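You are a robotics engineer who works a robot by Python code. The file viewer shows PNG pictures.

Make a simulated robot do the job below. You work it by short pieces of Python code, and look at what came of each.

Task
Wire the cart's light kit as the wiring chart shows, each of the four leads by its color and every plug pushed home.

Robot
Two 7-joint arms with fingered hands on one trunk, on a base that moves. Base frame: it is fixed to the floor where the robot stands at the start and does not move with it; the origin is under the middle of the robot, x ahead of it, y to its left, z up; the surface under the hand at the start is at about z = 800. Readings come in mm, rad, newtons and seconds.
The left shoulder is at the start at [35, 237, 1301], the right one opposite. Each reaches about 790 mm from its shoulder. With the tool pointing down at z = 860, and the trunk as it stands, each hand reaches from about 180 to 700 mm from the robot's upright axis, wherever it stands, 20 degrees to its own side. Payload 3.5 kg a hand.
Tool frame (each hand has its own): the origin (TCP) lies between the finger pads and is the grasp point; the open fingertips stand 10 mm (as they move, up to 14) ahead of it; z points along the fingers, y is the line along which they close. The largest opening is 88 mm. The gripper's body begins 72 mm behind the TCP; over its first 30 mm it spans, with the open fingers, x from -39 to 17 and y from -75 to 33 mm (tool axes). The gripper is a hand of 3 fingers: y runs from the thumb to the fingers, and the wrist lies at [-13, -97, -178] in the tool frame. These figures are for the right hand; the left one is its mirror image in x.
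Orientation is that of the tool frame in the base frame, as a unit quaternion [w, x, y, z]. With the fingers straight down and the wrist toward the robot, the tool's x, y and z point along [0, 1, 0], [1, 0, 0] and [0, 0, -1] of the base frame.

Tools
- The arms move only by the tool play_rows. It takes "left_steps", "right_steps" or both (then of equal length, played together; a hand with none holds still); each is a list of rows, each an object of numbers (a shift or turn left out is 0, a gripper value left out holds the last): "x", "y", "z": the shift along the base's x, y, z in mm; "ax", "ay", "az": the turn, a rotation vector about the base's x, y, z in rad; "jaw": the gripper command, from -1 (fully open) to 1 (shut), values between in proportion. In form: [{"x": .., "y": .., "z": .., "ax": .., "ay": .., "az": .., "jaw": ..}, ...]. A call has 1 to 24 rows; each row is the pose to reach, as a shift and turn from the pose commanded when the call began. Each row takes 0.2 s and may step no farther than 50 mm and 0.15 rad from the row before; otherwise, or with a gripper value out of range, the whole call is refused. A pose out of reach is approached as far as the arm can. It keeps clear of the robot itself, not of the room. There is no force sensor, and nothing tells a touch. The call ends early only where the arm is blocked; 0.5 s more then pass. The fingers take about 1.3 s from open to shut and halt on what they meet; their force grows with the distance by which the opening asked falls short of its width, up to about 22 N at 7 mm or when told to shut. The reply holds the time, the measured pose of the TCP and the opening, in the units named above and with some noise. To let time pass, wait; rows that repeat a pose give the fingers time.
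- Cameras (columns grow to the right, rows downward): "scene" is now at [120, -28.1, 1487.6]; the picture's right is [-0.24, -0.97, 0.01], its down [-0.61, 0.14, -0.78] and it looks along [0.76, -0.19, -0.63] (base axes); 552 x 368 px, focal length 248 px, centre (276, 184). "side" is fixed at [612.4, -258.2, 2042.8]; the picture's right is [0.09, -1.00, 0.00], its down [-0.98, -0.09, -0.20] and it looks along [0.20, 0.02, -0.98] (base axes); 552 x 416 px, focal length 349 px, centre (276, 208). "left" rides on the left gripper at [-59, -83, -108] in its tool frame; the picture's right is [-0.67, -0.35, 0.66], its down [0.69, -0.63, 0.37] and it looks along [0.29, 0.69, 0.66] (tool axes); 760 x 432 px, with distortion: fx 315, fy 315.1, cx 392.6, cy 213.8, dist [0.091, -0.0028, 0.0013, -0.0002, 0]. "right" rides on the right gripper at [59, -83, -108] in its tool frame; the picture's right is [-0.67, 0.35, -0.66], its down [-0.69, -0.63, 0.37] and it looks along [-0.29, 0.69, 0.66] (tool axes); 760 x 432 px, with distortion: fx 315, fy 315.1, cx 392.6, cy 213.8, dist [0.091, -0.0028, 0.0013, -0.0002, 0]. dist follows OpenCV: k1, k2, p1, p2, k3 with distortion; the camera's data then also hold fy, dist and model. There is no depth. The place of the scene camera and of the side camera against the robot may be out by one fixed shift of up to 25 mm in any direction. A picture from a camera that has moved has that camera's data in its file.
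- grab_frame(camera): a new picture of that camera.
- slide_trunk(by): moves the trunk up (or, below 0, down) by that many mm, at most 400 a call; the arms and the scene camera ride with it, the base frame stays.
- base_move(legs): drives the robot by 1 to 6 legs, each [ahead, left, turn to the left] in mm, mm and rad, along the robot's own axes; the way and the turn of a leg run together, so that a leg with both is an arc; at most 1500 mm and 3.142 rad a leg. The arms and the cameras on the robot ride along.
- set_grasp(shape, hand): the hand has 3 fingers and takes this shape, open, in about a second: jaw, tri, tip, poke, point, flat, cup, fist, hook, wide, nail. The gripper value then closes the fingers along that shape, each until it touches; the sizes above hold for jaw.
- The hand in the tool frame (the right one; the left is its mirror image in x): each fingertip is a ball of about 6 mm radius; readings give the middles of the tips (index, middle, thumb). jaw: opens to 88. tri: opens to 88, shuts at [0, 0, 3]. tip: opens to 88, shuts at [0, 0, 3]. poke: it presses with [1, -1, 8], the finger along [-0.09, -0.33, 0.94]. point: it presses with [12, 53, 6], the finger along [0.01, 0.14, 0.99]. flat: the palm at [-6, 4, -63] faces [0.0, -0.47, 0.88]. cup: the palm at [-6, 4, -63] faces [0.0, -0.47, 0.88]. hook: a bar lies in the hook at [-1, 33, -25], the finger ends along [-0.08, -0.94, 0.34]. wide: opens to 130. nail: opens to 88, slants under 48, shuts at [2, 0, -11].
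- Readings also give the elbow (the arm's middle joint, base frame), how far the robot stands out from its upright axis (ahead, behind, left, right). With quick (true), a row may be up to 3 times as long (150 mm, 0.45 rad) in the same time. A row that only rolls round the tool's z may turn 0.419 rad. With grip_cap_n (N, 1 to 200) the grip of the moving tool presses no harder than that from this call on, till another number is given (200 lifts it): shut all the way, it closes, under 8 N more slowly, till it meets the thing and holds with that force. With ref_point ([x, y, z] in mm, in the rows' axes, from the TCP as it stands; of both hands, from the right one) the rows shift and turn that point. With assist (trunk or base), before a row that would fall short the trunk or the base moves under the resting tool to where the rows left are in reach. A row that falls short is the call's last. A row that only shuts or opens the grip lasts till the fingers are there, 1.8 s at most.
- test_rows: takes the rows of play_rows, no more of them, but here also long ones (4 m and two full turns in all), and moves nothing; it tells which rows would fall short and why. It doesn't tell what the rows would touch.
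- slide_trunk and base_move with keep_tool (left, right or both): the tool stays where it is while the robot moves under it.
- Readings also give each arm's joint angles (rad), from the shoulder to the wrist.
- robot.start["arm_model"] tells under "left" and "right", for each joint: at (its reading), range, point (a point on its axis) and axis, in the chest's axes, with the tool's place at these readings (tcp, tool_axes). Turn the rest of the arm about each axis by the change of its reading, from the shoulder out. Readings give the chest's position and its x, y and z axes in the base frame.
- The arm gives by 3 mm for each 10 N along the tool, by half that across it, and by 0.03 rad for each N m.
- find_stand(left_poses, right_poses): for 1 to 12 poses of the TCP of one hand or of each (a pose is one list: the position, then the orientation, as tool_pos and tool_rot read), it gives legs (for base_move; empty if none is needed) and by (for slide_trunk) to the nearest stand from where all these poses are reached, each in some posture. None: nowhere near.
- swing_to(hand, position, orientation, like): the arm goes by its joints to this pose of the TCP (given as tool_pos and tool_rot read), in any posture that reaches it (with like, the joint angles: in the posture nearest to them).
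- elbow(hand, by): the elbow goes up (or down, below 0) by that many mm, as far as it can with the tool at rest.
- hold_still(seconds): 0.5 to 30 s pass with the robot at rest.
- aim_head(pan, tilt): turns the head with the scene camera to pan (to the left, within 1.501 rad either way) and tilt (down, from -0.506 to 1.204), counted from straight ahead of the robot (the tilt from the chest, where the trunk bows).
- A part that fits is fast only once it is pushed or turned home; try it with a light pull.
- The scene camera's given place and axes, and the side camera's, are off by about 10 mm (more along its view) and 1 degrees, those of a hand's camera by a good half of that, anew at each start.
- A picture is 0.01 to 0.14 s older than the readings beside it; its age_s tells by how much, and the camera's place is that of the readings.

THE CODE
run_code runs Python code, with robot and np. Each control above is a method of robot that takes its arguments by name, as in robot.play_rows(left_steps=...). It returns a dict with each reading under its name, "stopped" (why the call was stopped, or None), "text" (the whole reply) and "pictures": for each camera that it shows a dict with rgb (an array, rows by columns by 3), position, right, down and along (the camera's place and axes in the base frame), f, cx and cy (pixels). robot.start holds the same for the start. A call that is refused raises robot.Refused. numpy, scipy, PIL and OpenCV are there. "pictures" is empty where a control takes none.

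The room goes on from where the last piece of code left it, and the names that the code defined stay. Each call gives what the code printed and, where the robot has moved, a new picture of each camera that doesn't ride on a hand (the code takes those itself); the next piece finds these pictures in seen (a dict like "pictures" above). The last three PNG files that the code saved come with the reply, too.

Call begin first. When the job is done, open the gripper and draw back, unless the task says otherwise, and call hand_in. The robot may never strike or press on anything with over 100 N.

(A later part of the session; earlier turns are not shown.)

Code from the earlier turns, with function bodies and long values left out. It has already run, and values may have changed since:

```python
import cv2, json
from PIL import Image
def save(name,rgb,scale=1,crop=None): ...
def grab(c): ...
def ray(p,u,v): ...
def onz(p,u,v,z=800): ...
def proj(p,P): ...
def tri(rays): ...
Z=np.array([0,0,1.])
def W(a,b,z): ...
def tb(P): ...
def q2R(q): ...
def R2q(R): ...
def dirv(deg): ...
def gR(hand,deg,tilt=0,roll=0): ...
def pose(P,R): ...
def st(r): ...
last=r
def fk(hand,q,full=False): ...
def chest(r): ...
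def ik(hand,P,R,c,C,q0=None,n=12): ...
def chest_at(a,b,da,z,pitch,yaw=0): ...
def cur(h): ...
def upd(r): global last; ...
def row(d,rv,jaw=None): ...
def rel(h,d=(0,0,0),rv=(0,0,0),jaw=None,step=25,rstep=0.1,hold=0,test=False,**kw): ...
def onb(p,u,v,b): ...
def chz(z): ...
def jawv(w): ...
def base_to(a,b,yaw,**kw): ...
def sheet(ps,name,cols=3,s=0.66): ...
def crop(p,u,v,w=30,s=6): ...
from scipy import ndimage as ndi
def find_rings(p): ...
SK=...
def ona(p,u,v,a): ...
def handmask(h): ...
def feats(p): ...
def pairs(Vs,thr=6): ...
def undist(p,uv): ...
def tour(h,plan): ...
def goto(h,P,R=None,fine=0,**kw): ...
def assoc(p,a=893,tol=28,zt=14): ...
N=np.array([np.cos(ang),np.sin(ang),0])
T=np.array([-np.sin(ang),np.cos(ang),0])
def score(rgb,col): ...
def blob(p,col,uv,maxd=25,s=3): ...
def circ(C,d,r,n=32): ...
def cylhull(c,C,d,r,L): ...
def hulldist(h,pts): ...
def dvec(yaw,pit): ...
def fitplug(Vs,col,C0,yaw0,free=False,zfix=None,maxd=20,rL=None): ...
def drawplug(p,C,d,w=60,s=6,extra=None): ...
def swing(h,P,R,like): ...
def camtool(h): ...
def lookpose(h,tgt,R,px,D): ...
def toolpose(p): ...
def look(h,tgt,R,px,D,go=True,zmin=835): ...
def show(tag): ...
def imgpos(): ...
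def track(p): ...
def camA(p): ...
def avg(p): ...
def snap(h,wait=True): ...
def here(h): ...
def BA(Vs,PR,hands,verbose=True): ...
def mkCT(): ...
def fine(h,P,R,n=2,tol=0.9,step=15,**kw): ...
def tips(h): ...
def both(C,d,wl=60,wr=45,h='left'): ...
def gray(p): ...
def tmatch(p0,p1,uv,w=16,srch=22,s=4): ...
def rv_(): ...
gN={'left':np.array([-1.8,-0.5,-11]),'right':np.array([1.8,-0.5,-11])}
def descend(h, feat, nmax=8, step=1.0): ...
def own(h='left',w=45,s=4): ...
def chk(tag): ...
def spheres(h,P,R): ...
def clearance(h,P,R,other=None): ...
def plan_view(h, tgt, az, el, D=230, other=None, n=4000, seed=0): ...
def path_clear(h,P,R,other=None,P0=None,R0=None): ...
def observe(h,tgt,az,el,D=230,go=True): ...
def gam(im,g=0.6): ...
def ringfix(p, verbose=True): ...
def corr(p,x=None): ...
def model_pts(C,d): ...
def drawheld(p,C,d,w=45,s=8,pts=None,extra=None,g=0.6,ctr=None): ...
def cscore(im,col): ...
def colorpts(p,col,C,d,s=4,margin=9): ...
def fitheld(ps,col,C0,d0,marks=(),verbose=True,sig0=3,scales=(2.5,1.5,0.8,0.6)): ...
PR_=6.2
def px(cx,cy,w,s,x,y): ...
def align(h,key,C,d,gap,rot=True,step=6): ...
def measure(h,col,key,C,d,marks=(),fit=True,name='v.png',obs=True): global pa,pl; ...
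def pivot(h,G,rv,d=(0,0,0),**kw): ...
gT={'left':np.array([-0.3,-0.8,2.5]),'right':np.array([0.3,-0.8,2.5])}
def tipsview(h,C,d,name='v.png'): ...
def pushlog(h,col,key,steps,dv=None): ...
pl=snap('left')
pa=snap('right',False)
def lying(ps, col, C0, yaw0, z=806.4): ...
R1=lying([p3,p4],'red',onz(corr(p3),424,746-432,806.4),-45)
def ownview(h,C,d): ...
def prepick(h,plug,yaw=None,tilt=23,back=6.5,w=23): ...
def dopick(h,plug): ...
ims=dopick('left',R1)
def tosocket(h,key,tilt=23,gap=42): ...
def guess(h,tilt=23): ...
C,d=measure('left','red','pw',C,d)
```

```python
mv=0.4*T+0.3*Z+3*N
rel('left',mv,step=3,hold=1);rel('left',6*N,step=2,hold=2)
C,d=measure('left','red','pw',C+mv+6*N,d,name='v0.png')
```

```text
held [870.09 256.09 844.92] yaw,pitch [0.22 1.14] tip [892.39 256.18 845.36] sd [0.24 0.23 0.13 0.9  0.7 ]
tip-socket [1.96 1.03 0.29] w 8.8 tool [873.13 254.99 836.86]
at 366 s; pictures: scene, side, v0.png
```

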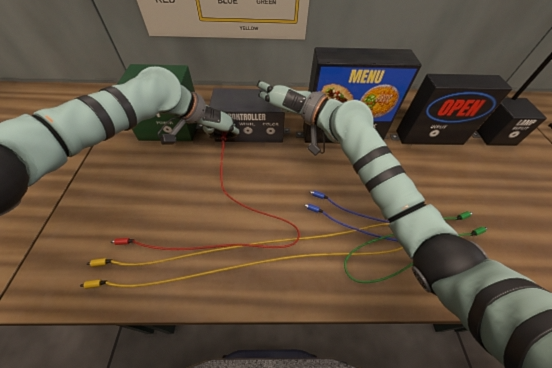

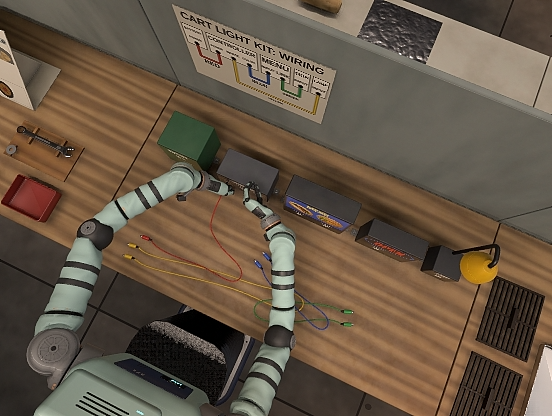

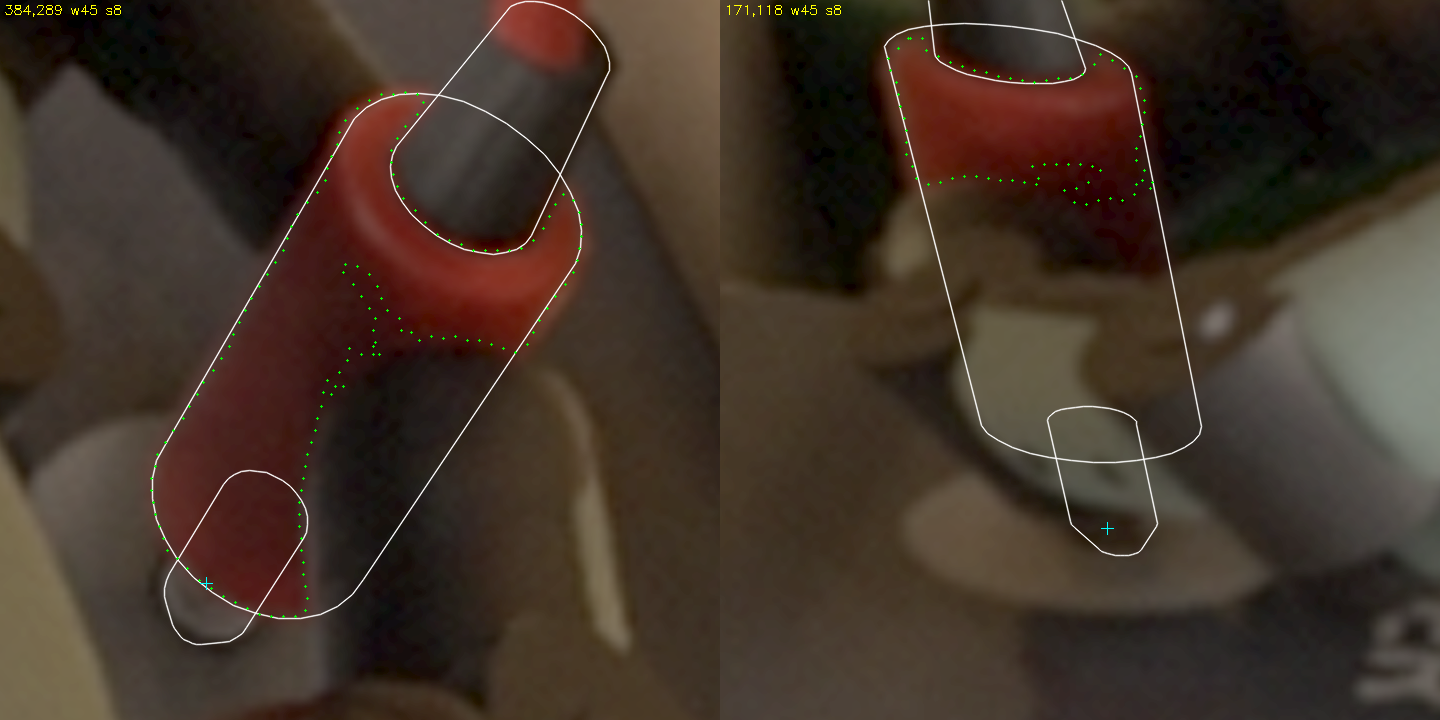

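```python
rel('left',2*N-0.4*T,jaw=1,grip_cap_n=14,hold=2)
Gp=C-d*4
pivot('left',Gp,-T*np.radians(10),1.5*N,rstep=0.03,hold=2)
C,d=measure('left','red','pw',C+N,d,name='v0.png')
rel('left',3*N,step=1.5,hold=2)
C,d=measure('left','red','pw',C+N,d)
```

```text
held [871.71 255.73 843.98] yaw,pitch [0.74 3.78] tip [893.96 256.02 845.45] sd [0.28 0.28 0.13 1.17 0.79]
tip-socket [3.53 0.87 0.38] w 7.4 tool [877.19 254.68 836.71]
held [872.59 255.66 844.18] yaw,pitch [0.91 3.67] tip [894.85 256.01 845.61] sd [0.17 0.18 0.11 0.88 0.66]
tip-socket [4.42 0.86 0.54] w 8.5 tool [879.48 254.46 837.22]
at 370 s; pictures: scene, side, v0.png, v.png
```

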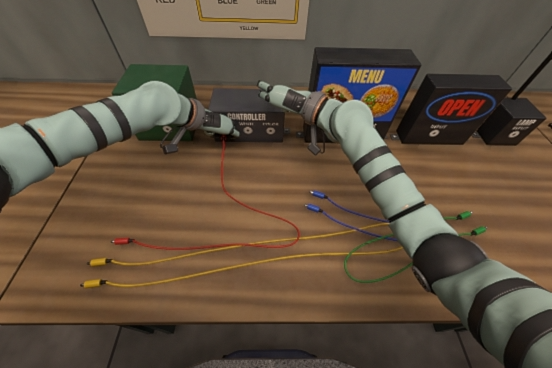

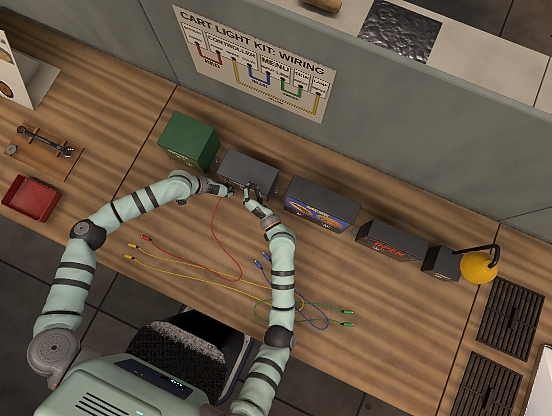

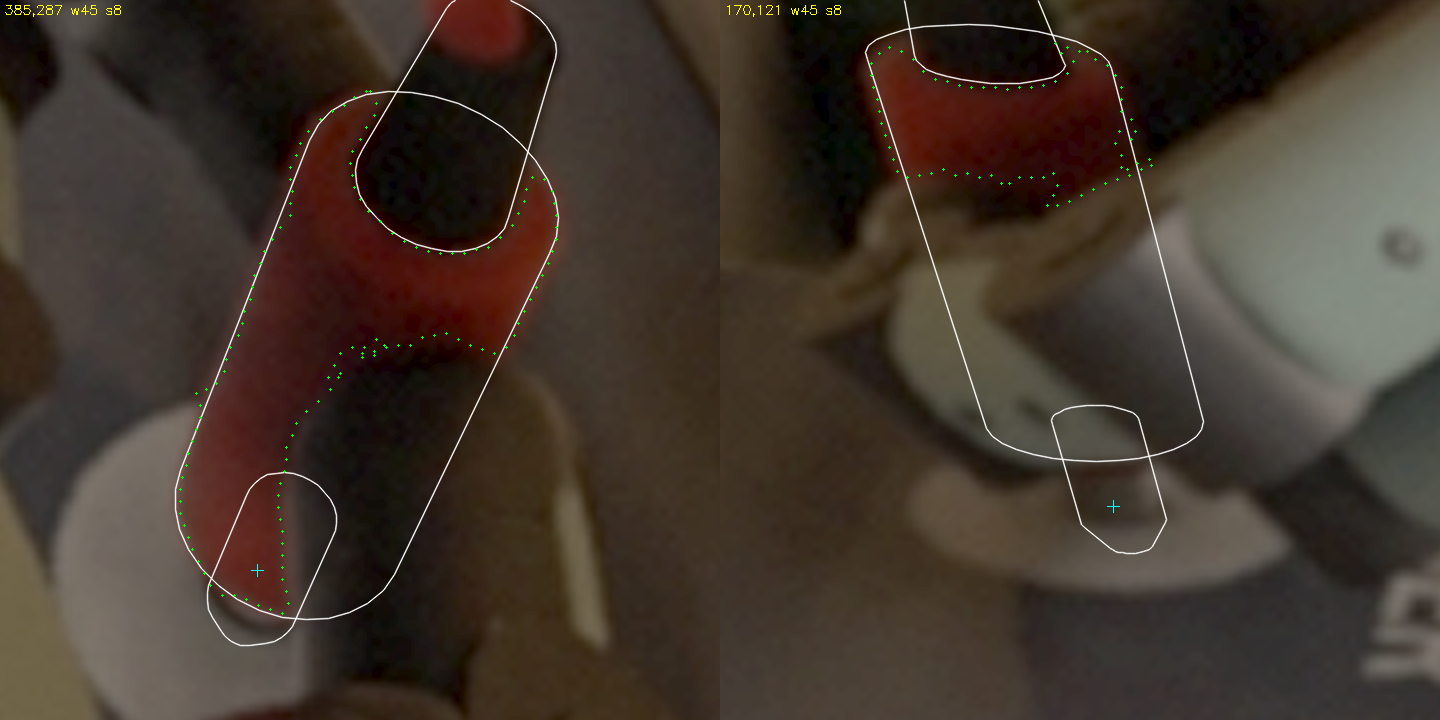

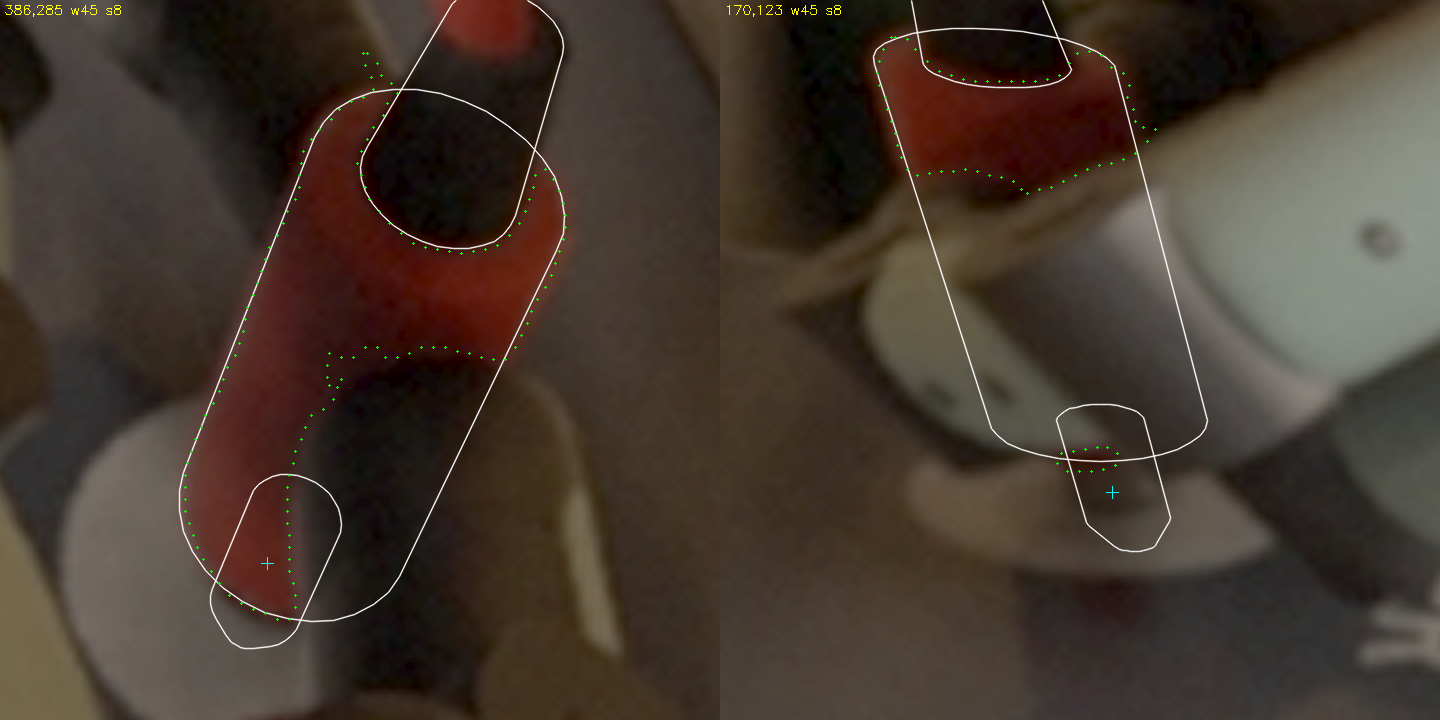

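```python
rel('left',1.3*Z+1*N,jaw=1,grip_cap_n=22,hold=2)
rel('left',2*N,step=1.0,hold=2)
C,d=measure('left','red','pw',C+N,d,name='v0.png')
rel('left',3*N,step=1.5,hold=2)
C,d=measure('left','red','pw',C+N,d)
```

```text
held [873.53 253.54 845.62] yaw,pitch [ 7.38 -0.47] tip [895.65 256.41 845.43] sd [0.24 0.23 0.1  1.16 0.67]
tip-socket [5.22 1.26 0.36] w 7.6 tool [881.26 252.16 838.5 ]
held [873.73 253.26 845.88] yaw,pitch [ 8.5  -1.85] tip [895.77 256.55 845.16] sd [0.22 0.2  0.08 1.08 0.55]
tip-socket [5.35 1.4  0.09] w 8.2 tool [884.35 251.69 838.63]
at 374 s; pictures: scene, side, v0.png, v.png
```

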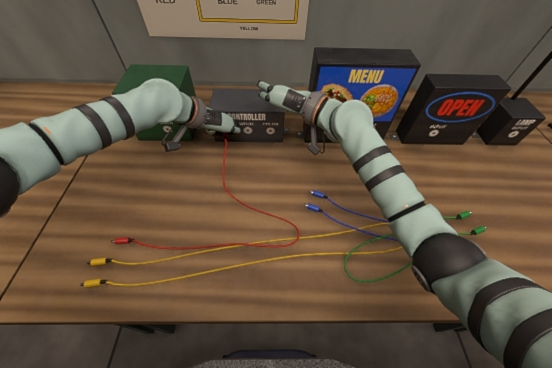

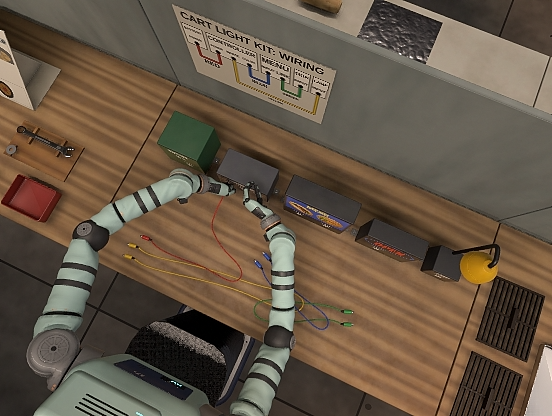

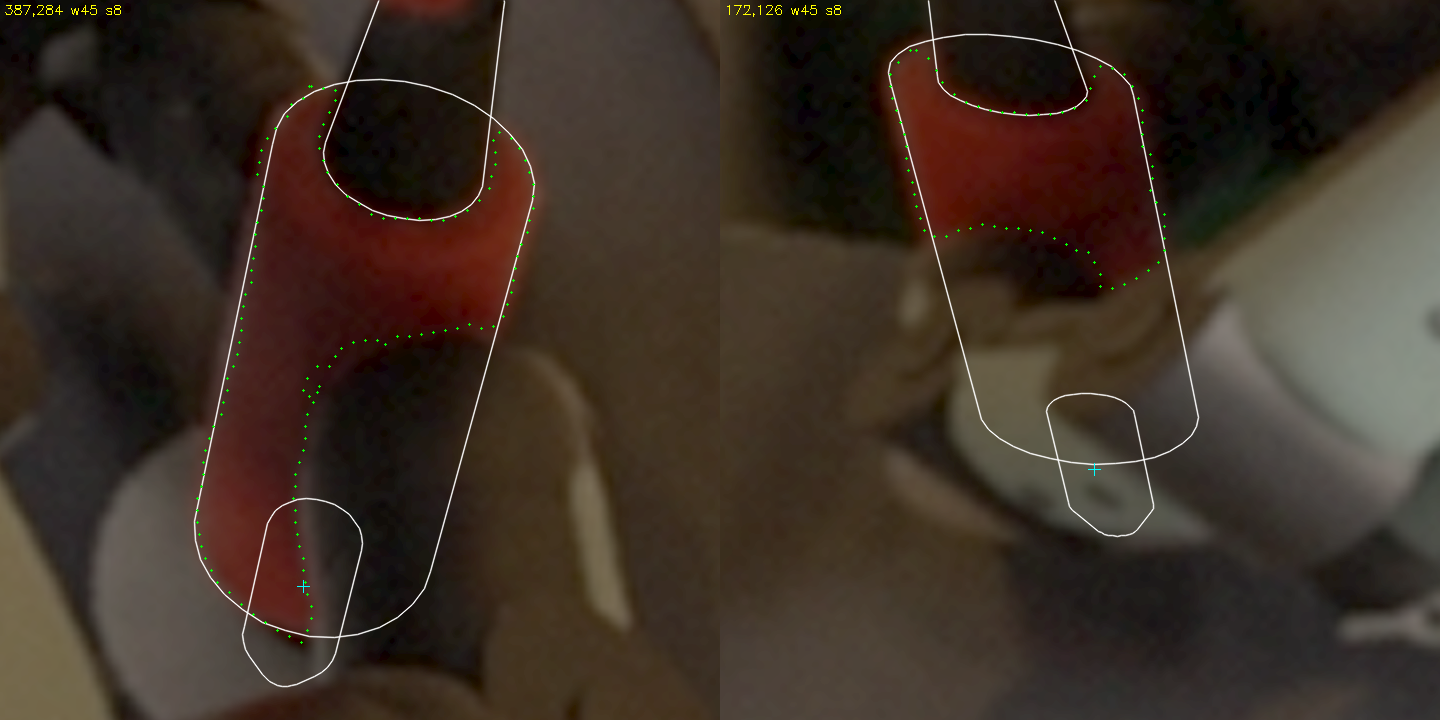

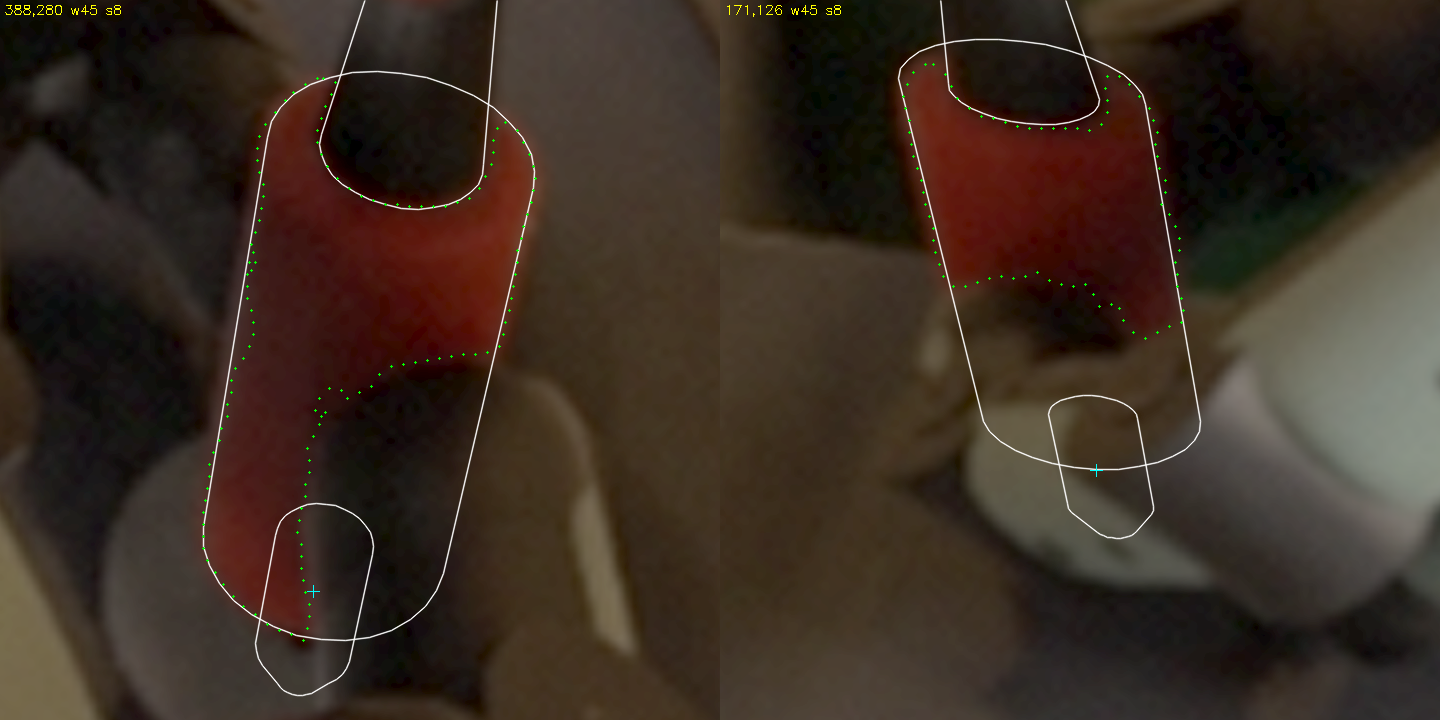

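```python
rel('left',1.8*T-1.5*N,hold=2)
rel('left',jaw=jawv(26),grip_cap_n=200);rel('left',jaw=jawv(26),hold=2)
rel('left',-12*N+8*Z,step=6,hold=2)
rel('left',-30*N+22*Z)
C,d=measure('left','red','pw',SK['pw']-N*17,N,name='v0.png')
upd(robot.set_grasp(shape='tip',hand='left'))
for w in (24,12,7,4):
    rel('left',jaw=jawv(w));rel('left',jaw=jawv(w),hold=1);print(w,last['left_grip_width'],last['left_fingertips'])
```

```text
held [875.56 255.66 845.85] yaw,pitch [-0.12 -1.63] tip [897.85 255.61 845.21] sd [0.18 0.12 0.07 0.91 0.51]
tip-socket [7.43 0.46 0.14] w 25.8 tool [844.39 256.67 869.52]
24 23.2 [[0.0, 18.3, 3.1], [7.3, -3.0, -39.4], [0.1, -18.1, 1.3]]
12 9.7 [[-0.7, 12.7, 3.1], [6.9, -3.0, -39.4], [0.3, -11.8, 2.9]]
7 4.5 [[-1.5, 9.0, 4.2], [6.9, -3.6, -40.3], [0.5, -10.2, 3.2]]
4 3.1 [[-1.2, 8.0, 4.0], [6.9, -3.6, -40.3], [0.1, -8.9, 3.4]]
at 386 s; pictures: scene, side, v0.png
```

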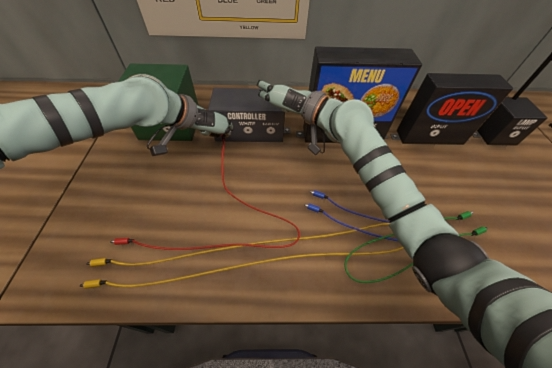

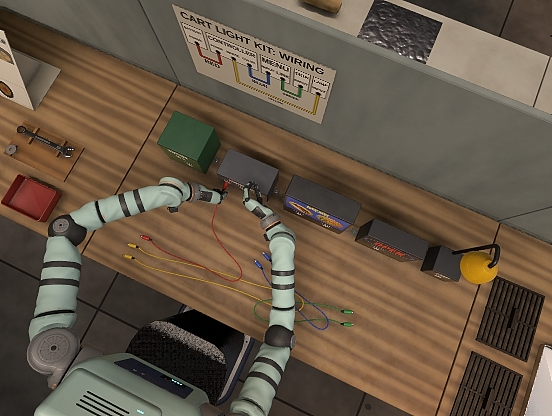

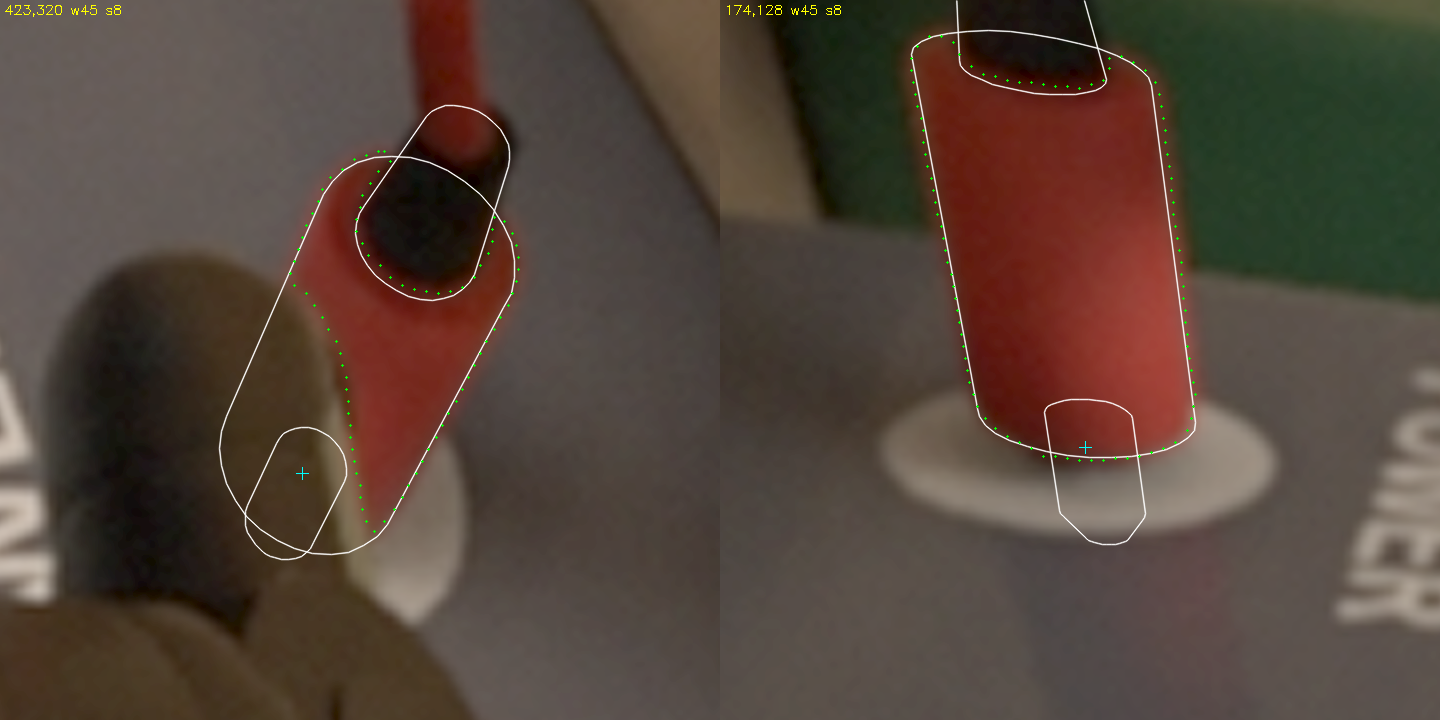

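```python
rel('left',jaw=jawv(22))
def prepush(h,C,d,tilt=42,back=7):
    Rp=gR(h,0,tilt);G=C-d*(12.5+back)
    Pp=G-Rp@gT[h];t=goto(h,Pp+Z*15-N*10,Rp,test=True);print(round(clearance(h,Pp+N*10,Rp)),t[:60])
    if not t.startswith('every'): return
    goto(h,Pp+Z*15-N*10,Rp)
    fine(h,Pp+Z*5-N*3,Rp,step=8,n=1);fine(h,Pp,Rp,step=4,n=1)
prepush('left',C,d)
tipsview('left',C,d,'v0.png')
rel('left',jaw=jawv(11));rel('left',jaw=jawv(11),hold=1)
tipsview('left',C,d)
```

```text
11 every row is in reach
left fingertips at the last pose, as n
fine left 1 [ 0.17 -0.69 -0.36] 0.5
fine left 1 [-0.05 -0.73 -1.09] 0.11
tips rel. to shoulder [array([ -5.78, -17.89,  -1.06]), array([-5.63, 16.81, -0.98])] 19.3
tips rel. to shoulder [array([ -5.89, -12.71,  -2.13]), array([-6.43, 12.08, -0.89])] 9.0
at 393 s; pictures: scene, side, v0.png, v.png
```

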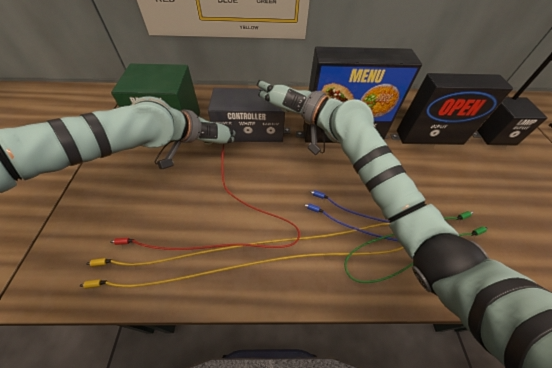

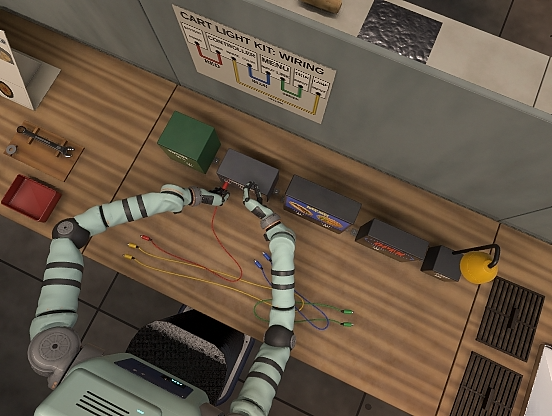

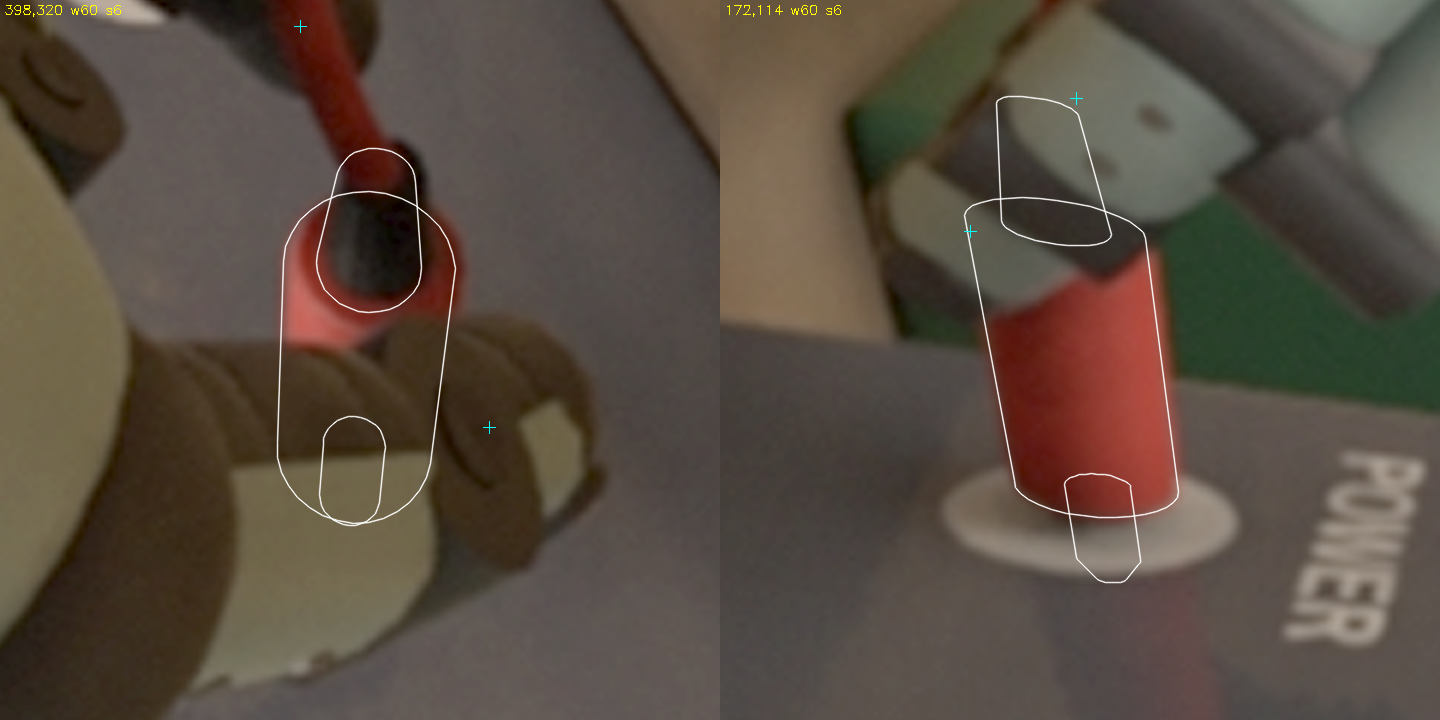

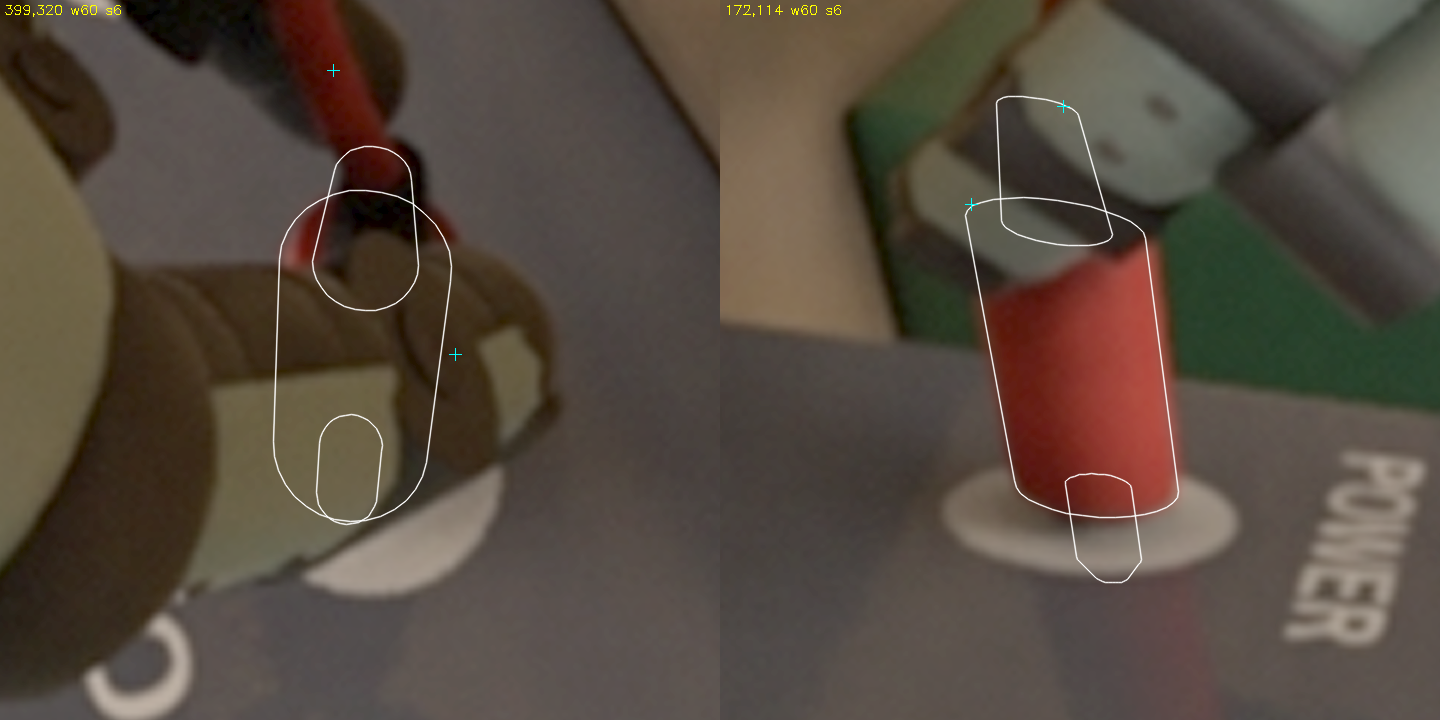

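```python
def gapmeas(p,col,key,verbose=False):
    c=corr(p);S=SK[key];v=c['position']-S;v-=N*(v@N);v/=np.linalg.norm(v);w=np.cross(N,v)
    sc=cscore(np.asarray(p['rgb']).astype(np.float32),col);out=[]
    g=np.linspace(-4,14,181)
    for a in np.radians([-30,-15,0,15,30]):
        P=S+PR_*0.97*(v*np.cos(a)+w*np.sin(a))-np.outer(g,N);uv=proj(c,P)
        s_=ndi.map_coordinates(sc,[uv[:,1],uv[:,0]],order=3)
        lo=np.median(s_[:10]);hi=np.percentile(s_,90)
        if hi-lo<15: continue
        i=np.argmax(s_>lo+0.35*(hi-lo));hi=s_[i:i+20].max();i=np.argmax(s_>(lo+hi)/2);out.append(g[i])
    if verbose: print(np.round(out,1))
    return float(np.median(out)) if out else np.nan
pa=ringfix(snap('right',False),False);print('gap',gapmeas(pa,'red','pw',True))
def pstep(h,col,key,mv,ims,**kw):
    o_='left' if h=='right' else 'right'
    if mv is not None: rel(h,mv,step=1.0,hold=2,**kw)
    p=ringfix(snap(o_,False),False);c=corr(p);u=proj(c,SK[key]-N*16)[0];g=gapmeas(p,col,key)
    p1=snap(h,False);tp=np.array(last[h+'_fingertips'])
    print('gap',round(g,2),'tool',tb(toolpose(p1)[0]),'w',last[h+'_grip_width'],tp[0],tp[2])
    im=gam(crop(p,u[0],u[1],45,4)).copy()
    q=proj(c,circ(SK[key],N,PR_));cv2.polylines(im,[((q-u+45)*4).round().astype(np.int32)],True,(0,255,255),1,cv2.LINE_AA)
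    ims.append(np.vstack([im,gam(crop(p1,395,290,45,4))]));Image.fromarray(np.hstack(ims[-4:])).save('v.png');return g
ims=[]
rel('left',0.6*Z+0.4*T,hold=1)
rel('left',jaw=jawv(5));rel('left',jaw=jawv(5),hold=2)
pstep('left','red','pw',None,ims)
pstep('left','red','pw',2*N,ims)
pstep('left','red','pw',2*N+0.3*T,ims)
```

```text
[2.3 2.3 2.3 2.  1.9]
gap 2.3000000000000007
gap 2.0 tool [854.5  254.68 848.47] w 7.0 [-0.8  7.9  2.9] [-0.3 -8.2  1.8]
gap 2.0 tool [856.   255.29 850.31] w 3.3 [-0.8  7.9  2.9] [-0.6 -8.1  3.4]
gap 2.1 tool [856.89 254.59 848.39] w 3.5 [-0.1  8.2  4.4] [-0.6 -8.1  3.4]
at 398 s; pictures: scene, side, v.png
```

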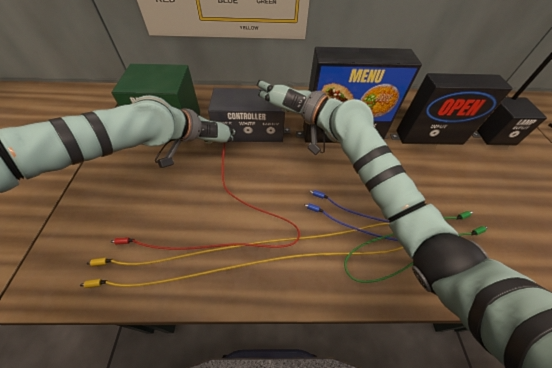

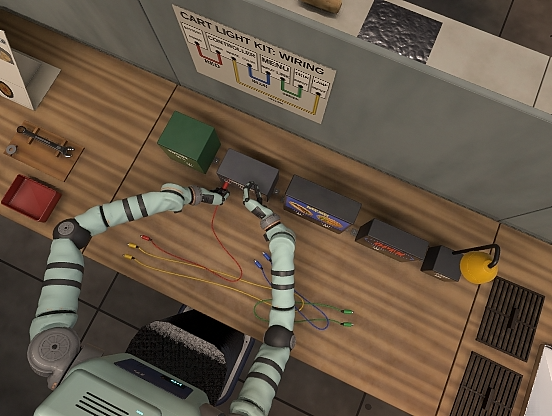

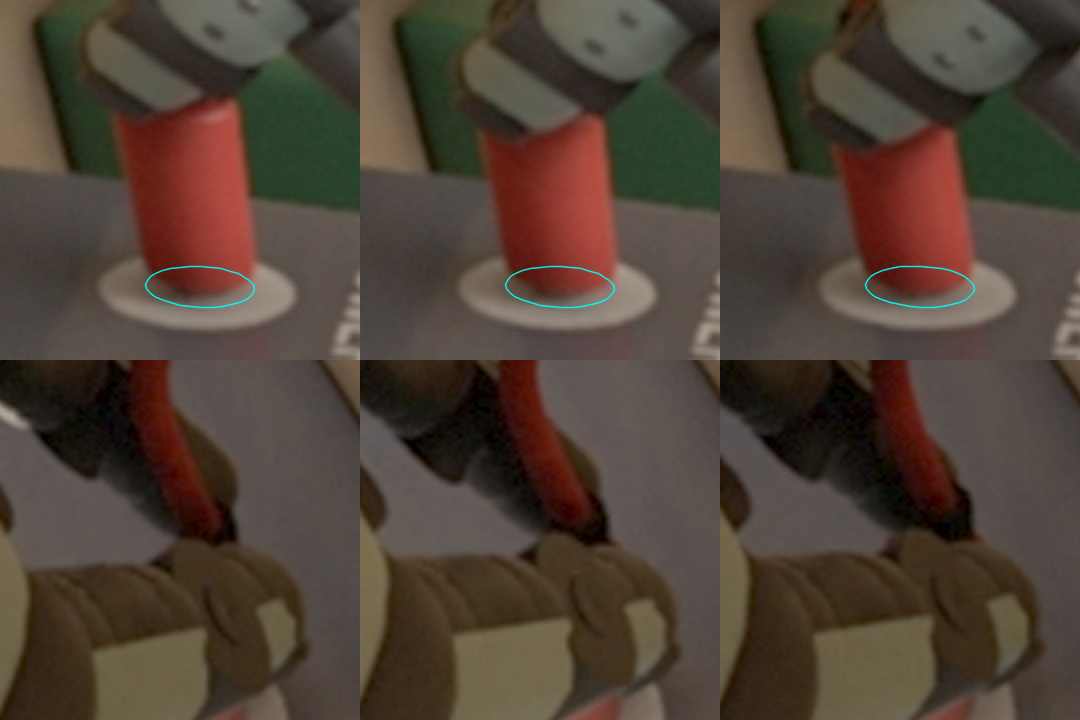

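```python
pstep('left','red','pw',2*N+0.5*T,ims)
pstep('left','red','pw',2*N+0.5*T,ims)
```

```text
gap 1.9 tool [858.71 255.13 848.91] w 3.4 [-1.5  9.3  3.3] [-2.  -8.1  3.6]
gap 0.9 tool [859.96 256.45 847.82] w 3.4 [-0.7  8.6  3.7] [-2.  -8.1  3.6]
at 400 s; pictures: scene, side, v.png
```

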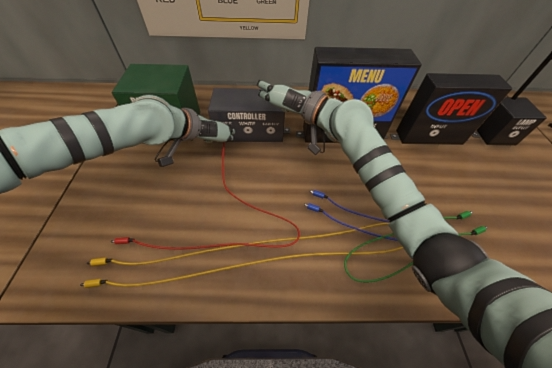

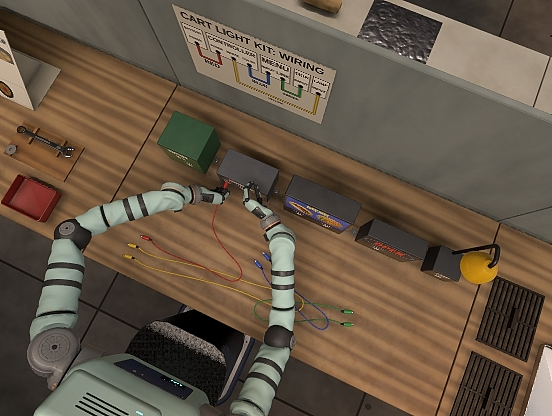

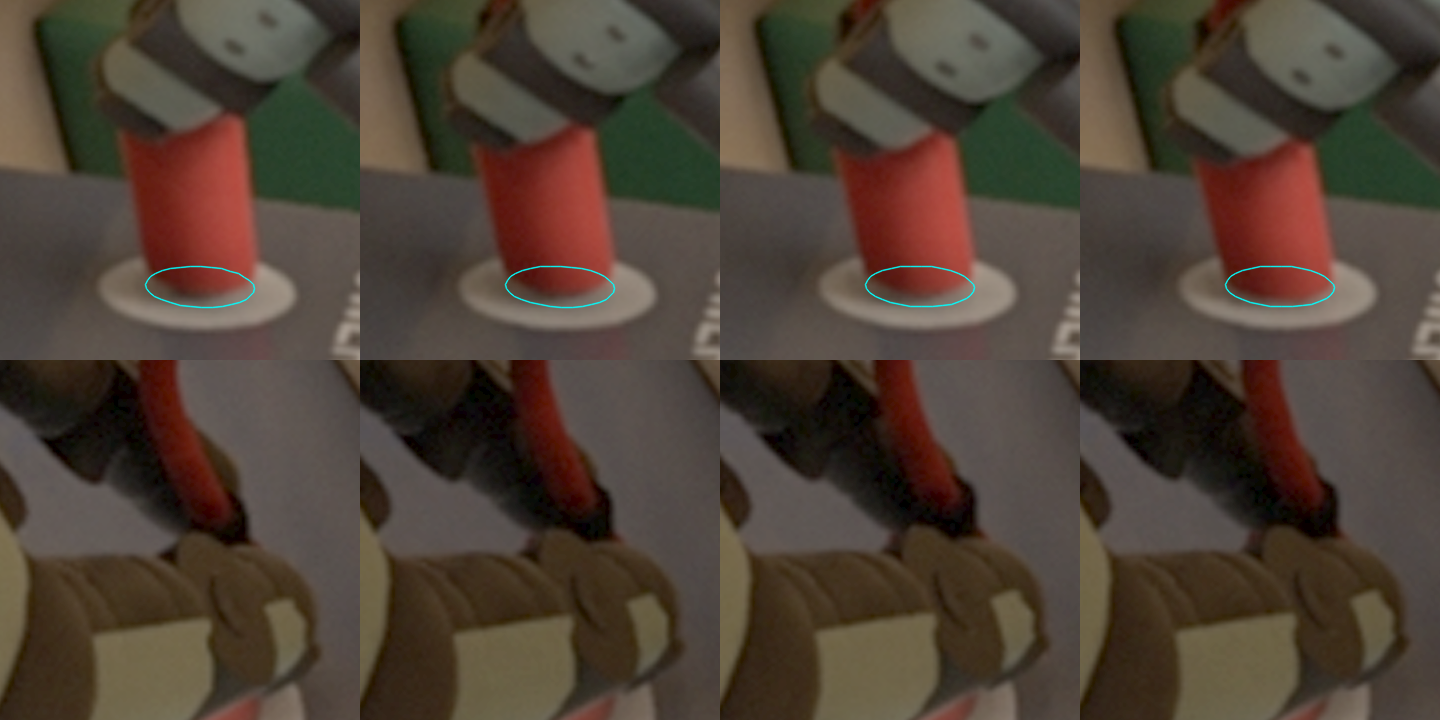

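```python
pstep('left','red','pw',1.5*N+0.2*T+0.3*Z,ims)
pstep('left','red','pw',1.5*N+0.2*T,ims)
```

```text
gap 0.5 tool [861.23 255.32 848.74] w 3.7 [-0.7  8.6  3.7] [-2.  -8.1  3.6]
gap 0.5 tool [866.96 256.3  847.11] w 3.6 [ 0.  10.7  4.6] [ -1.5 -11.5   3.1]
at 402 s; pictures: scene, side, v.png
```

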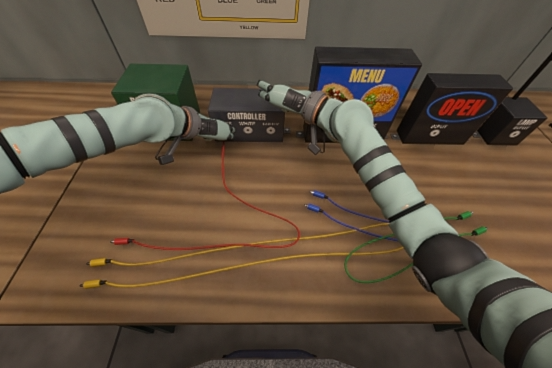

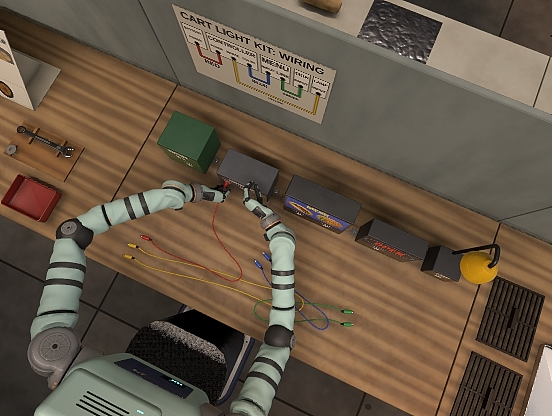

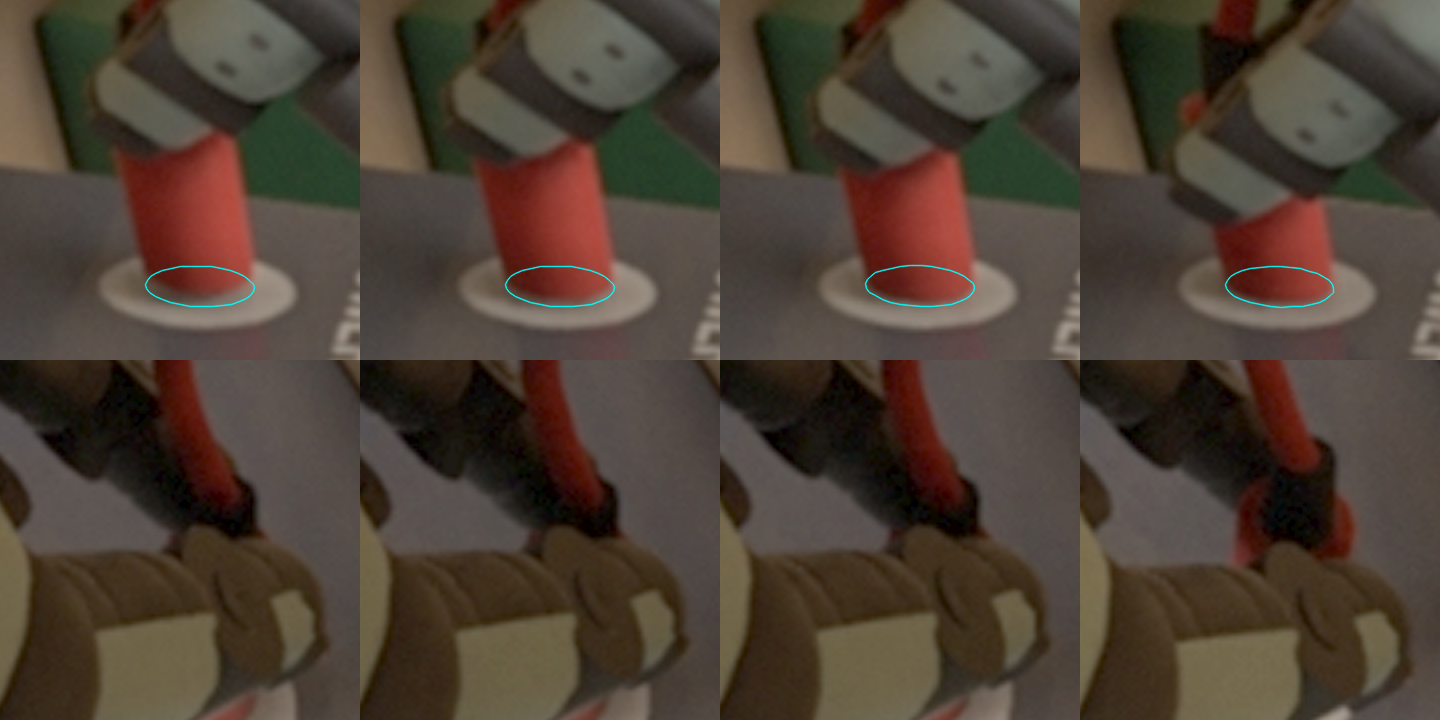

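```python
ims=[]
rel('left',jaw=jawv(1));rel('left',jaw=jawv(1),hold=2)
pstep('left','red','pw',None,ims)
pstep('left','red','pw',2*N+0.4*T,ims)
pstep('left','red','pw',2*N+0.4*T,ims)
pstep('left','red','pw',2*N+0.4*T,ims)
```

```text
gap 0.4 tool [866.95 256.49 847.43] w 3.8 [-1.7 10.1  4.2] [-2.  -9.4  2.8]
gap 0.3 tool [867.33 256.54 847.62] w 4.0 [ 0.  10.6  4.5] [-2.  -9.4  2.8]
gap 0.4 tool [868.31 255.47 849.73] w 4.0 [ 0.  10.6  4.5] [-2.  -9.4  2.8]
gap 0.3 tool [867.95 256.53 848.18] w 3.9 [-0.7 10.1  4.5] [-1.6 -9.   2.3]
at 407 s; pictures: scene, side, v.png
```

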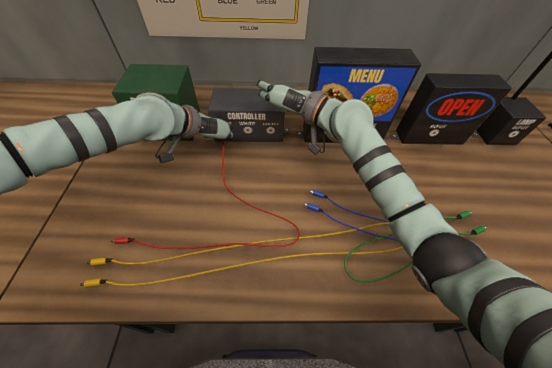

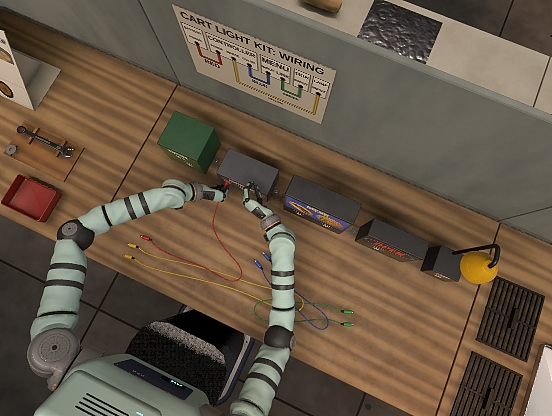

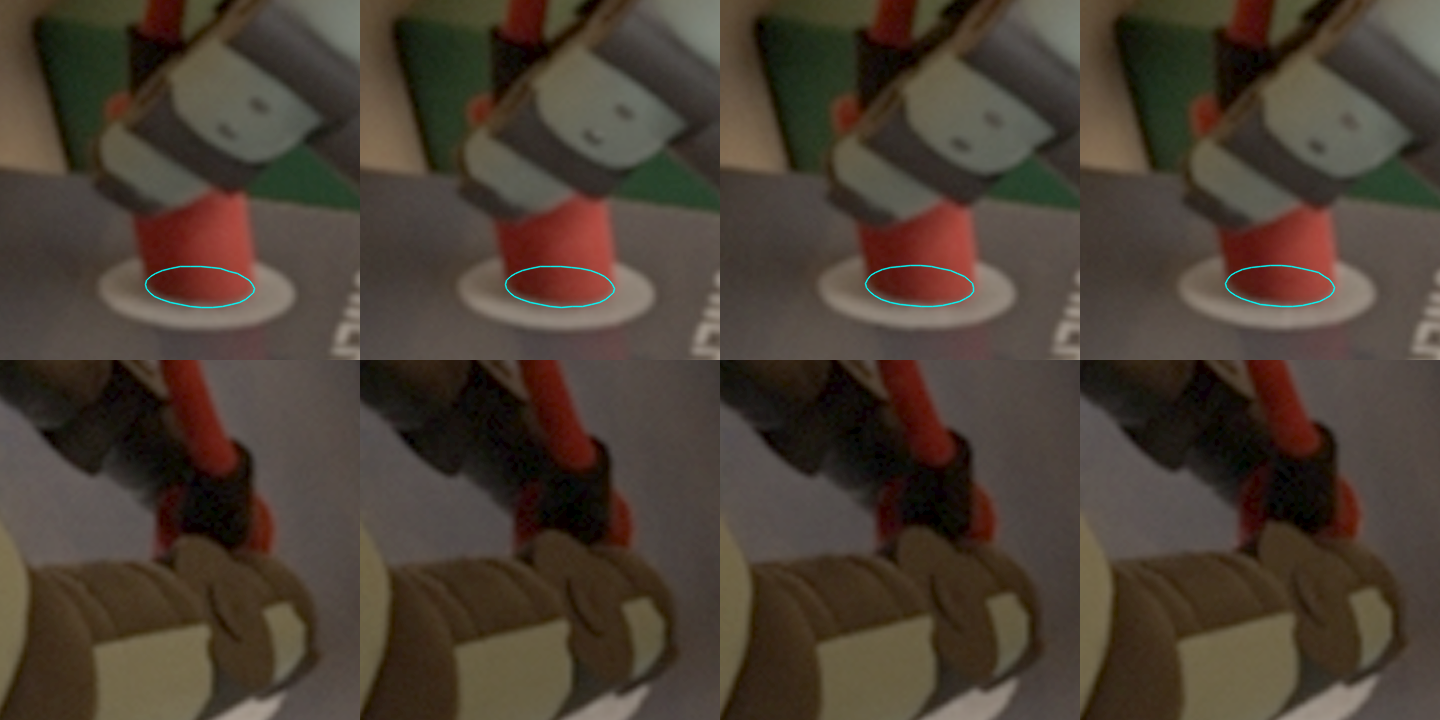

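```python
ims=[]
pstep('left','red','pw',-5*N-1.0*T,ims)
pstep('left','red','pw',-1.5*N-0.2*T,ims)
pstep('left','red','pw',-1.0*N-0.2*T,ims)
```

```text
gap 0.3 tool [867.7  256.9  848.12] w 3.5 [-0.7 10.1  4.5] [-0.9 -9.1  3.2]
gap 0.3 tool [866.94 256.35 847.62] w 2.7 [-1.   8.3  4.2] [ 0.1 -9.7  3.6]
gap 0.3 tool [866.55 256.24 847.3 ] w 2.5 [-1.   8.3  4.2] [ 0.3 -9.7  3.3]
at 411 s; pictures: scene, side, v.png
```

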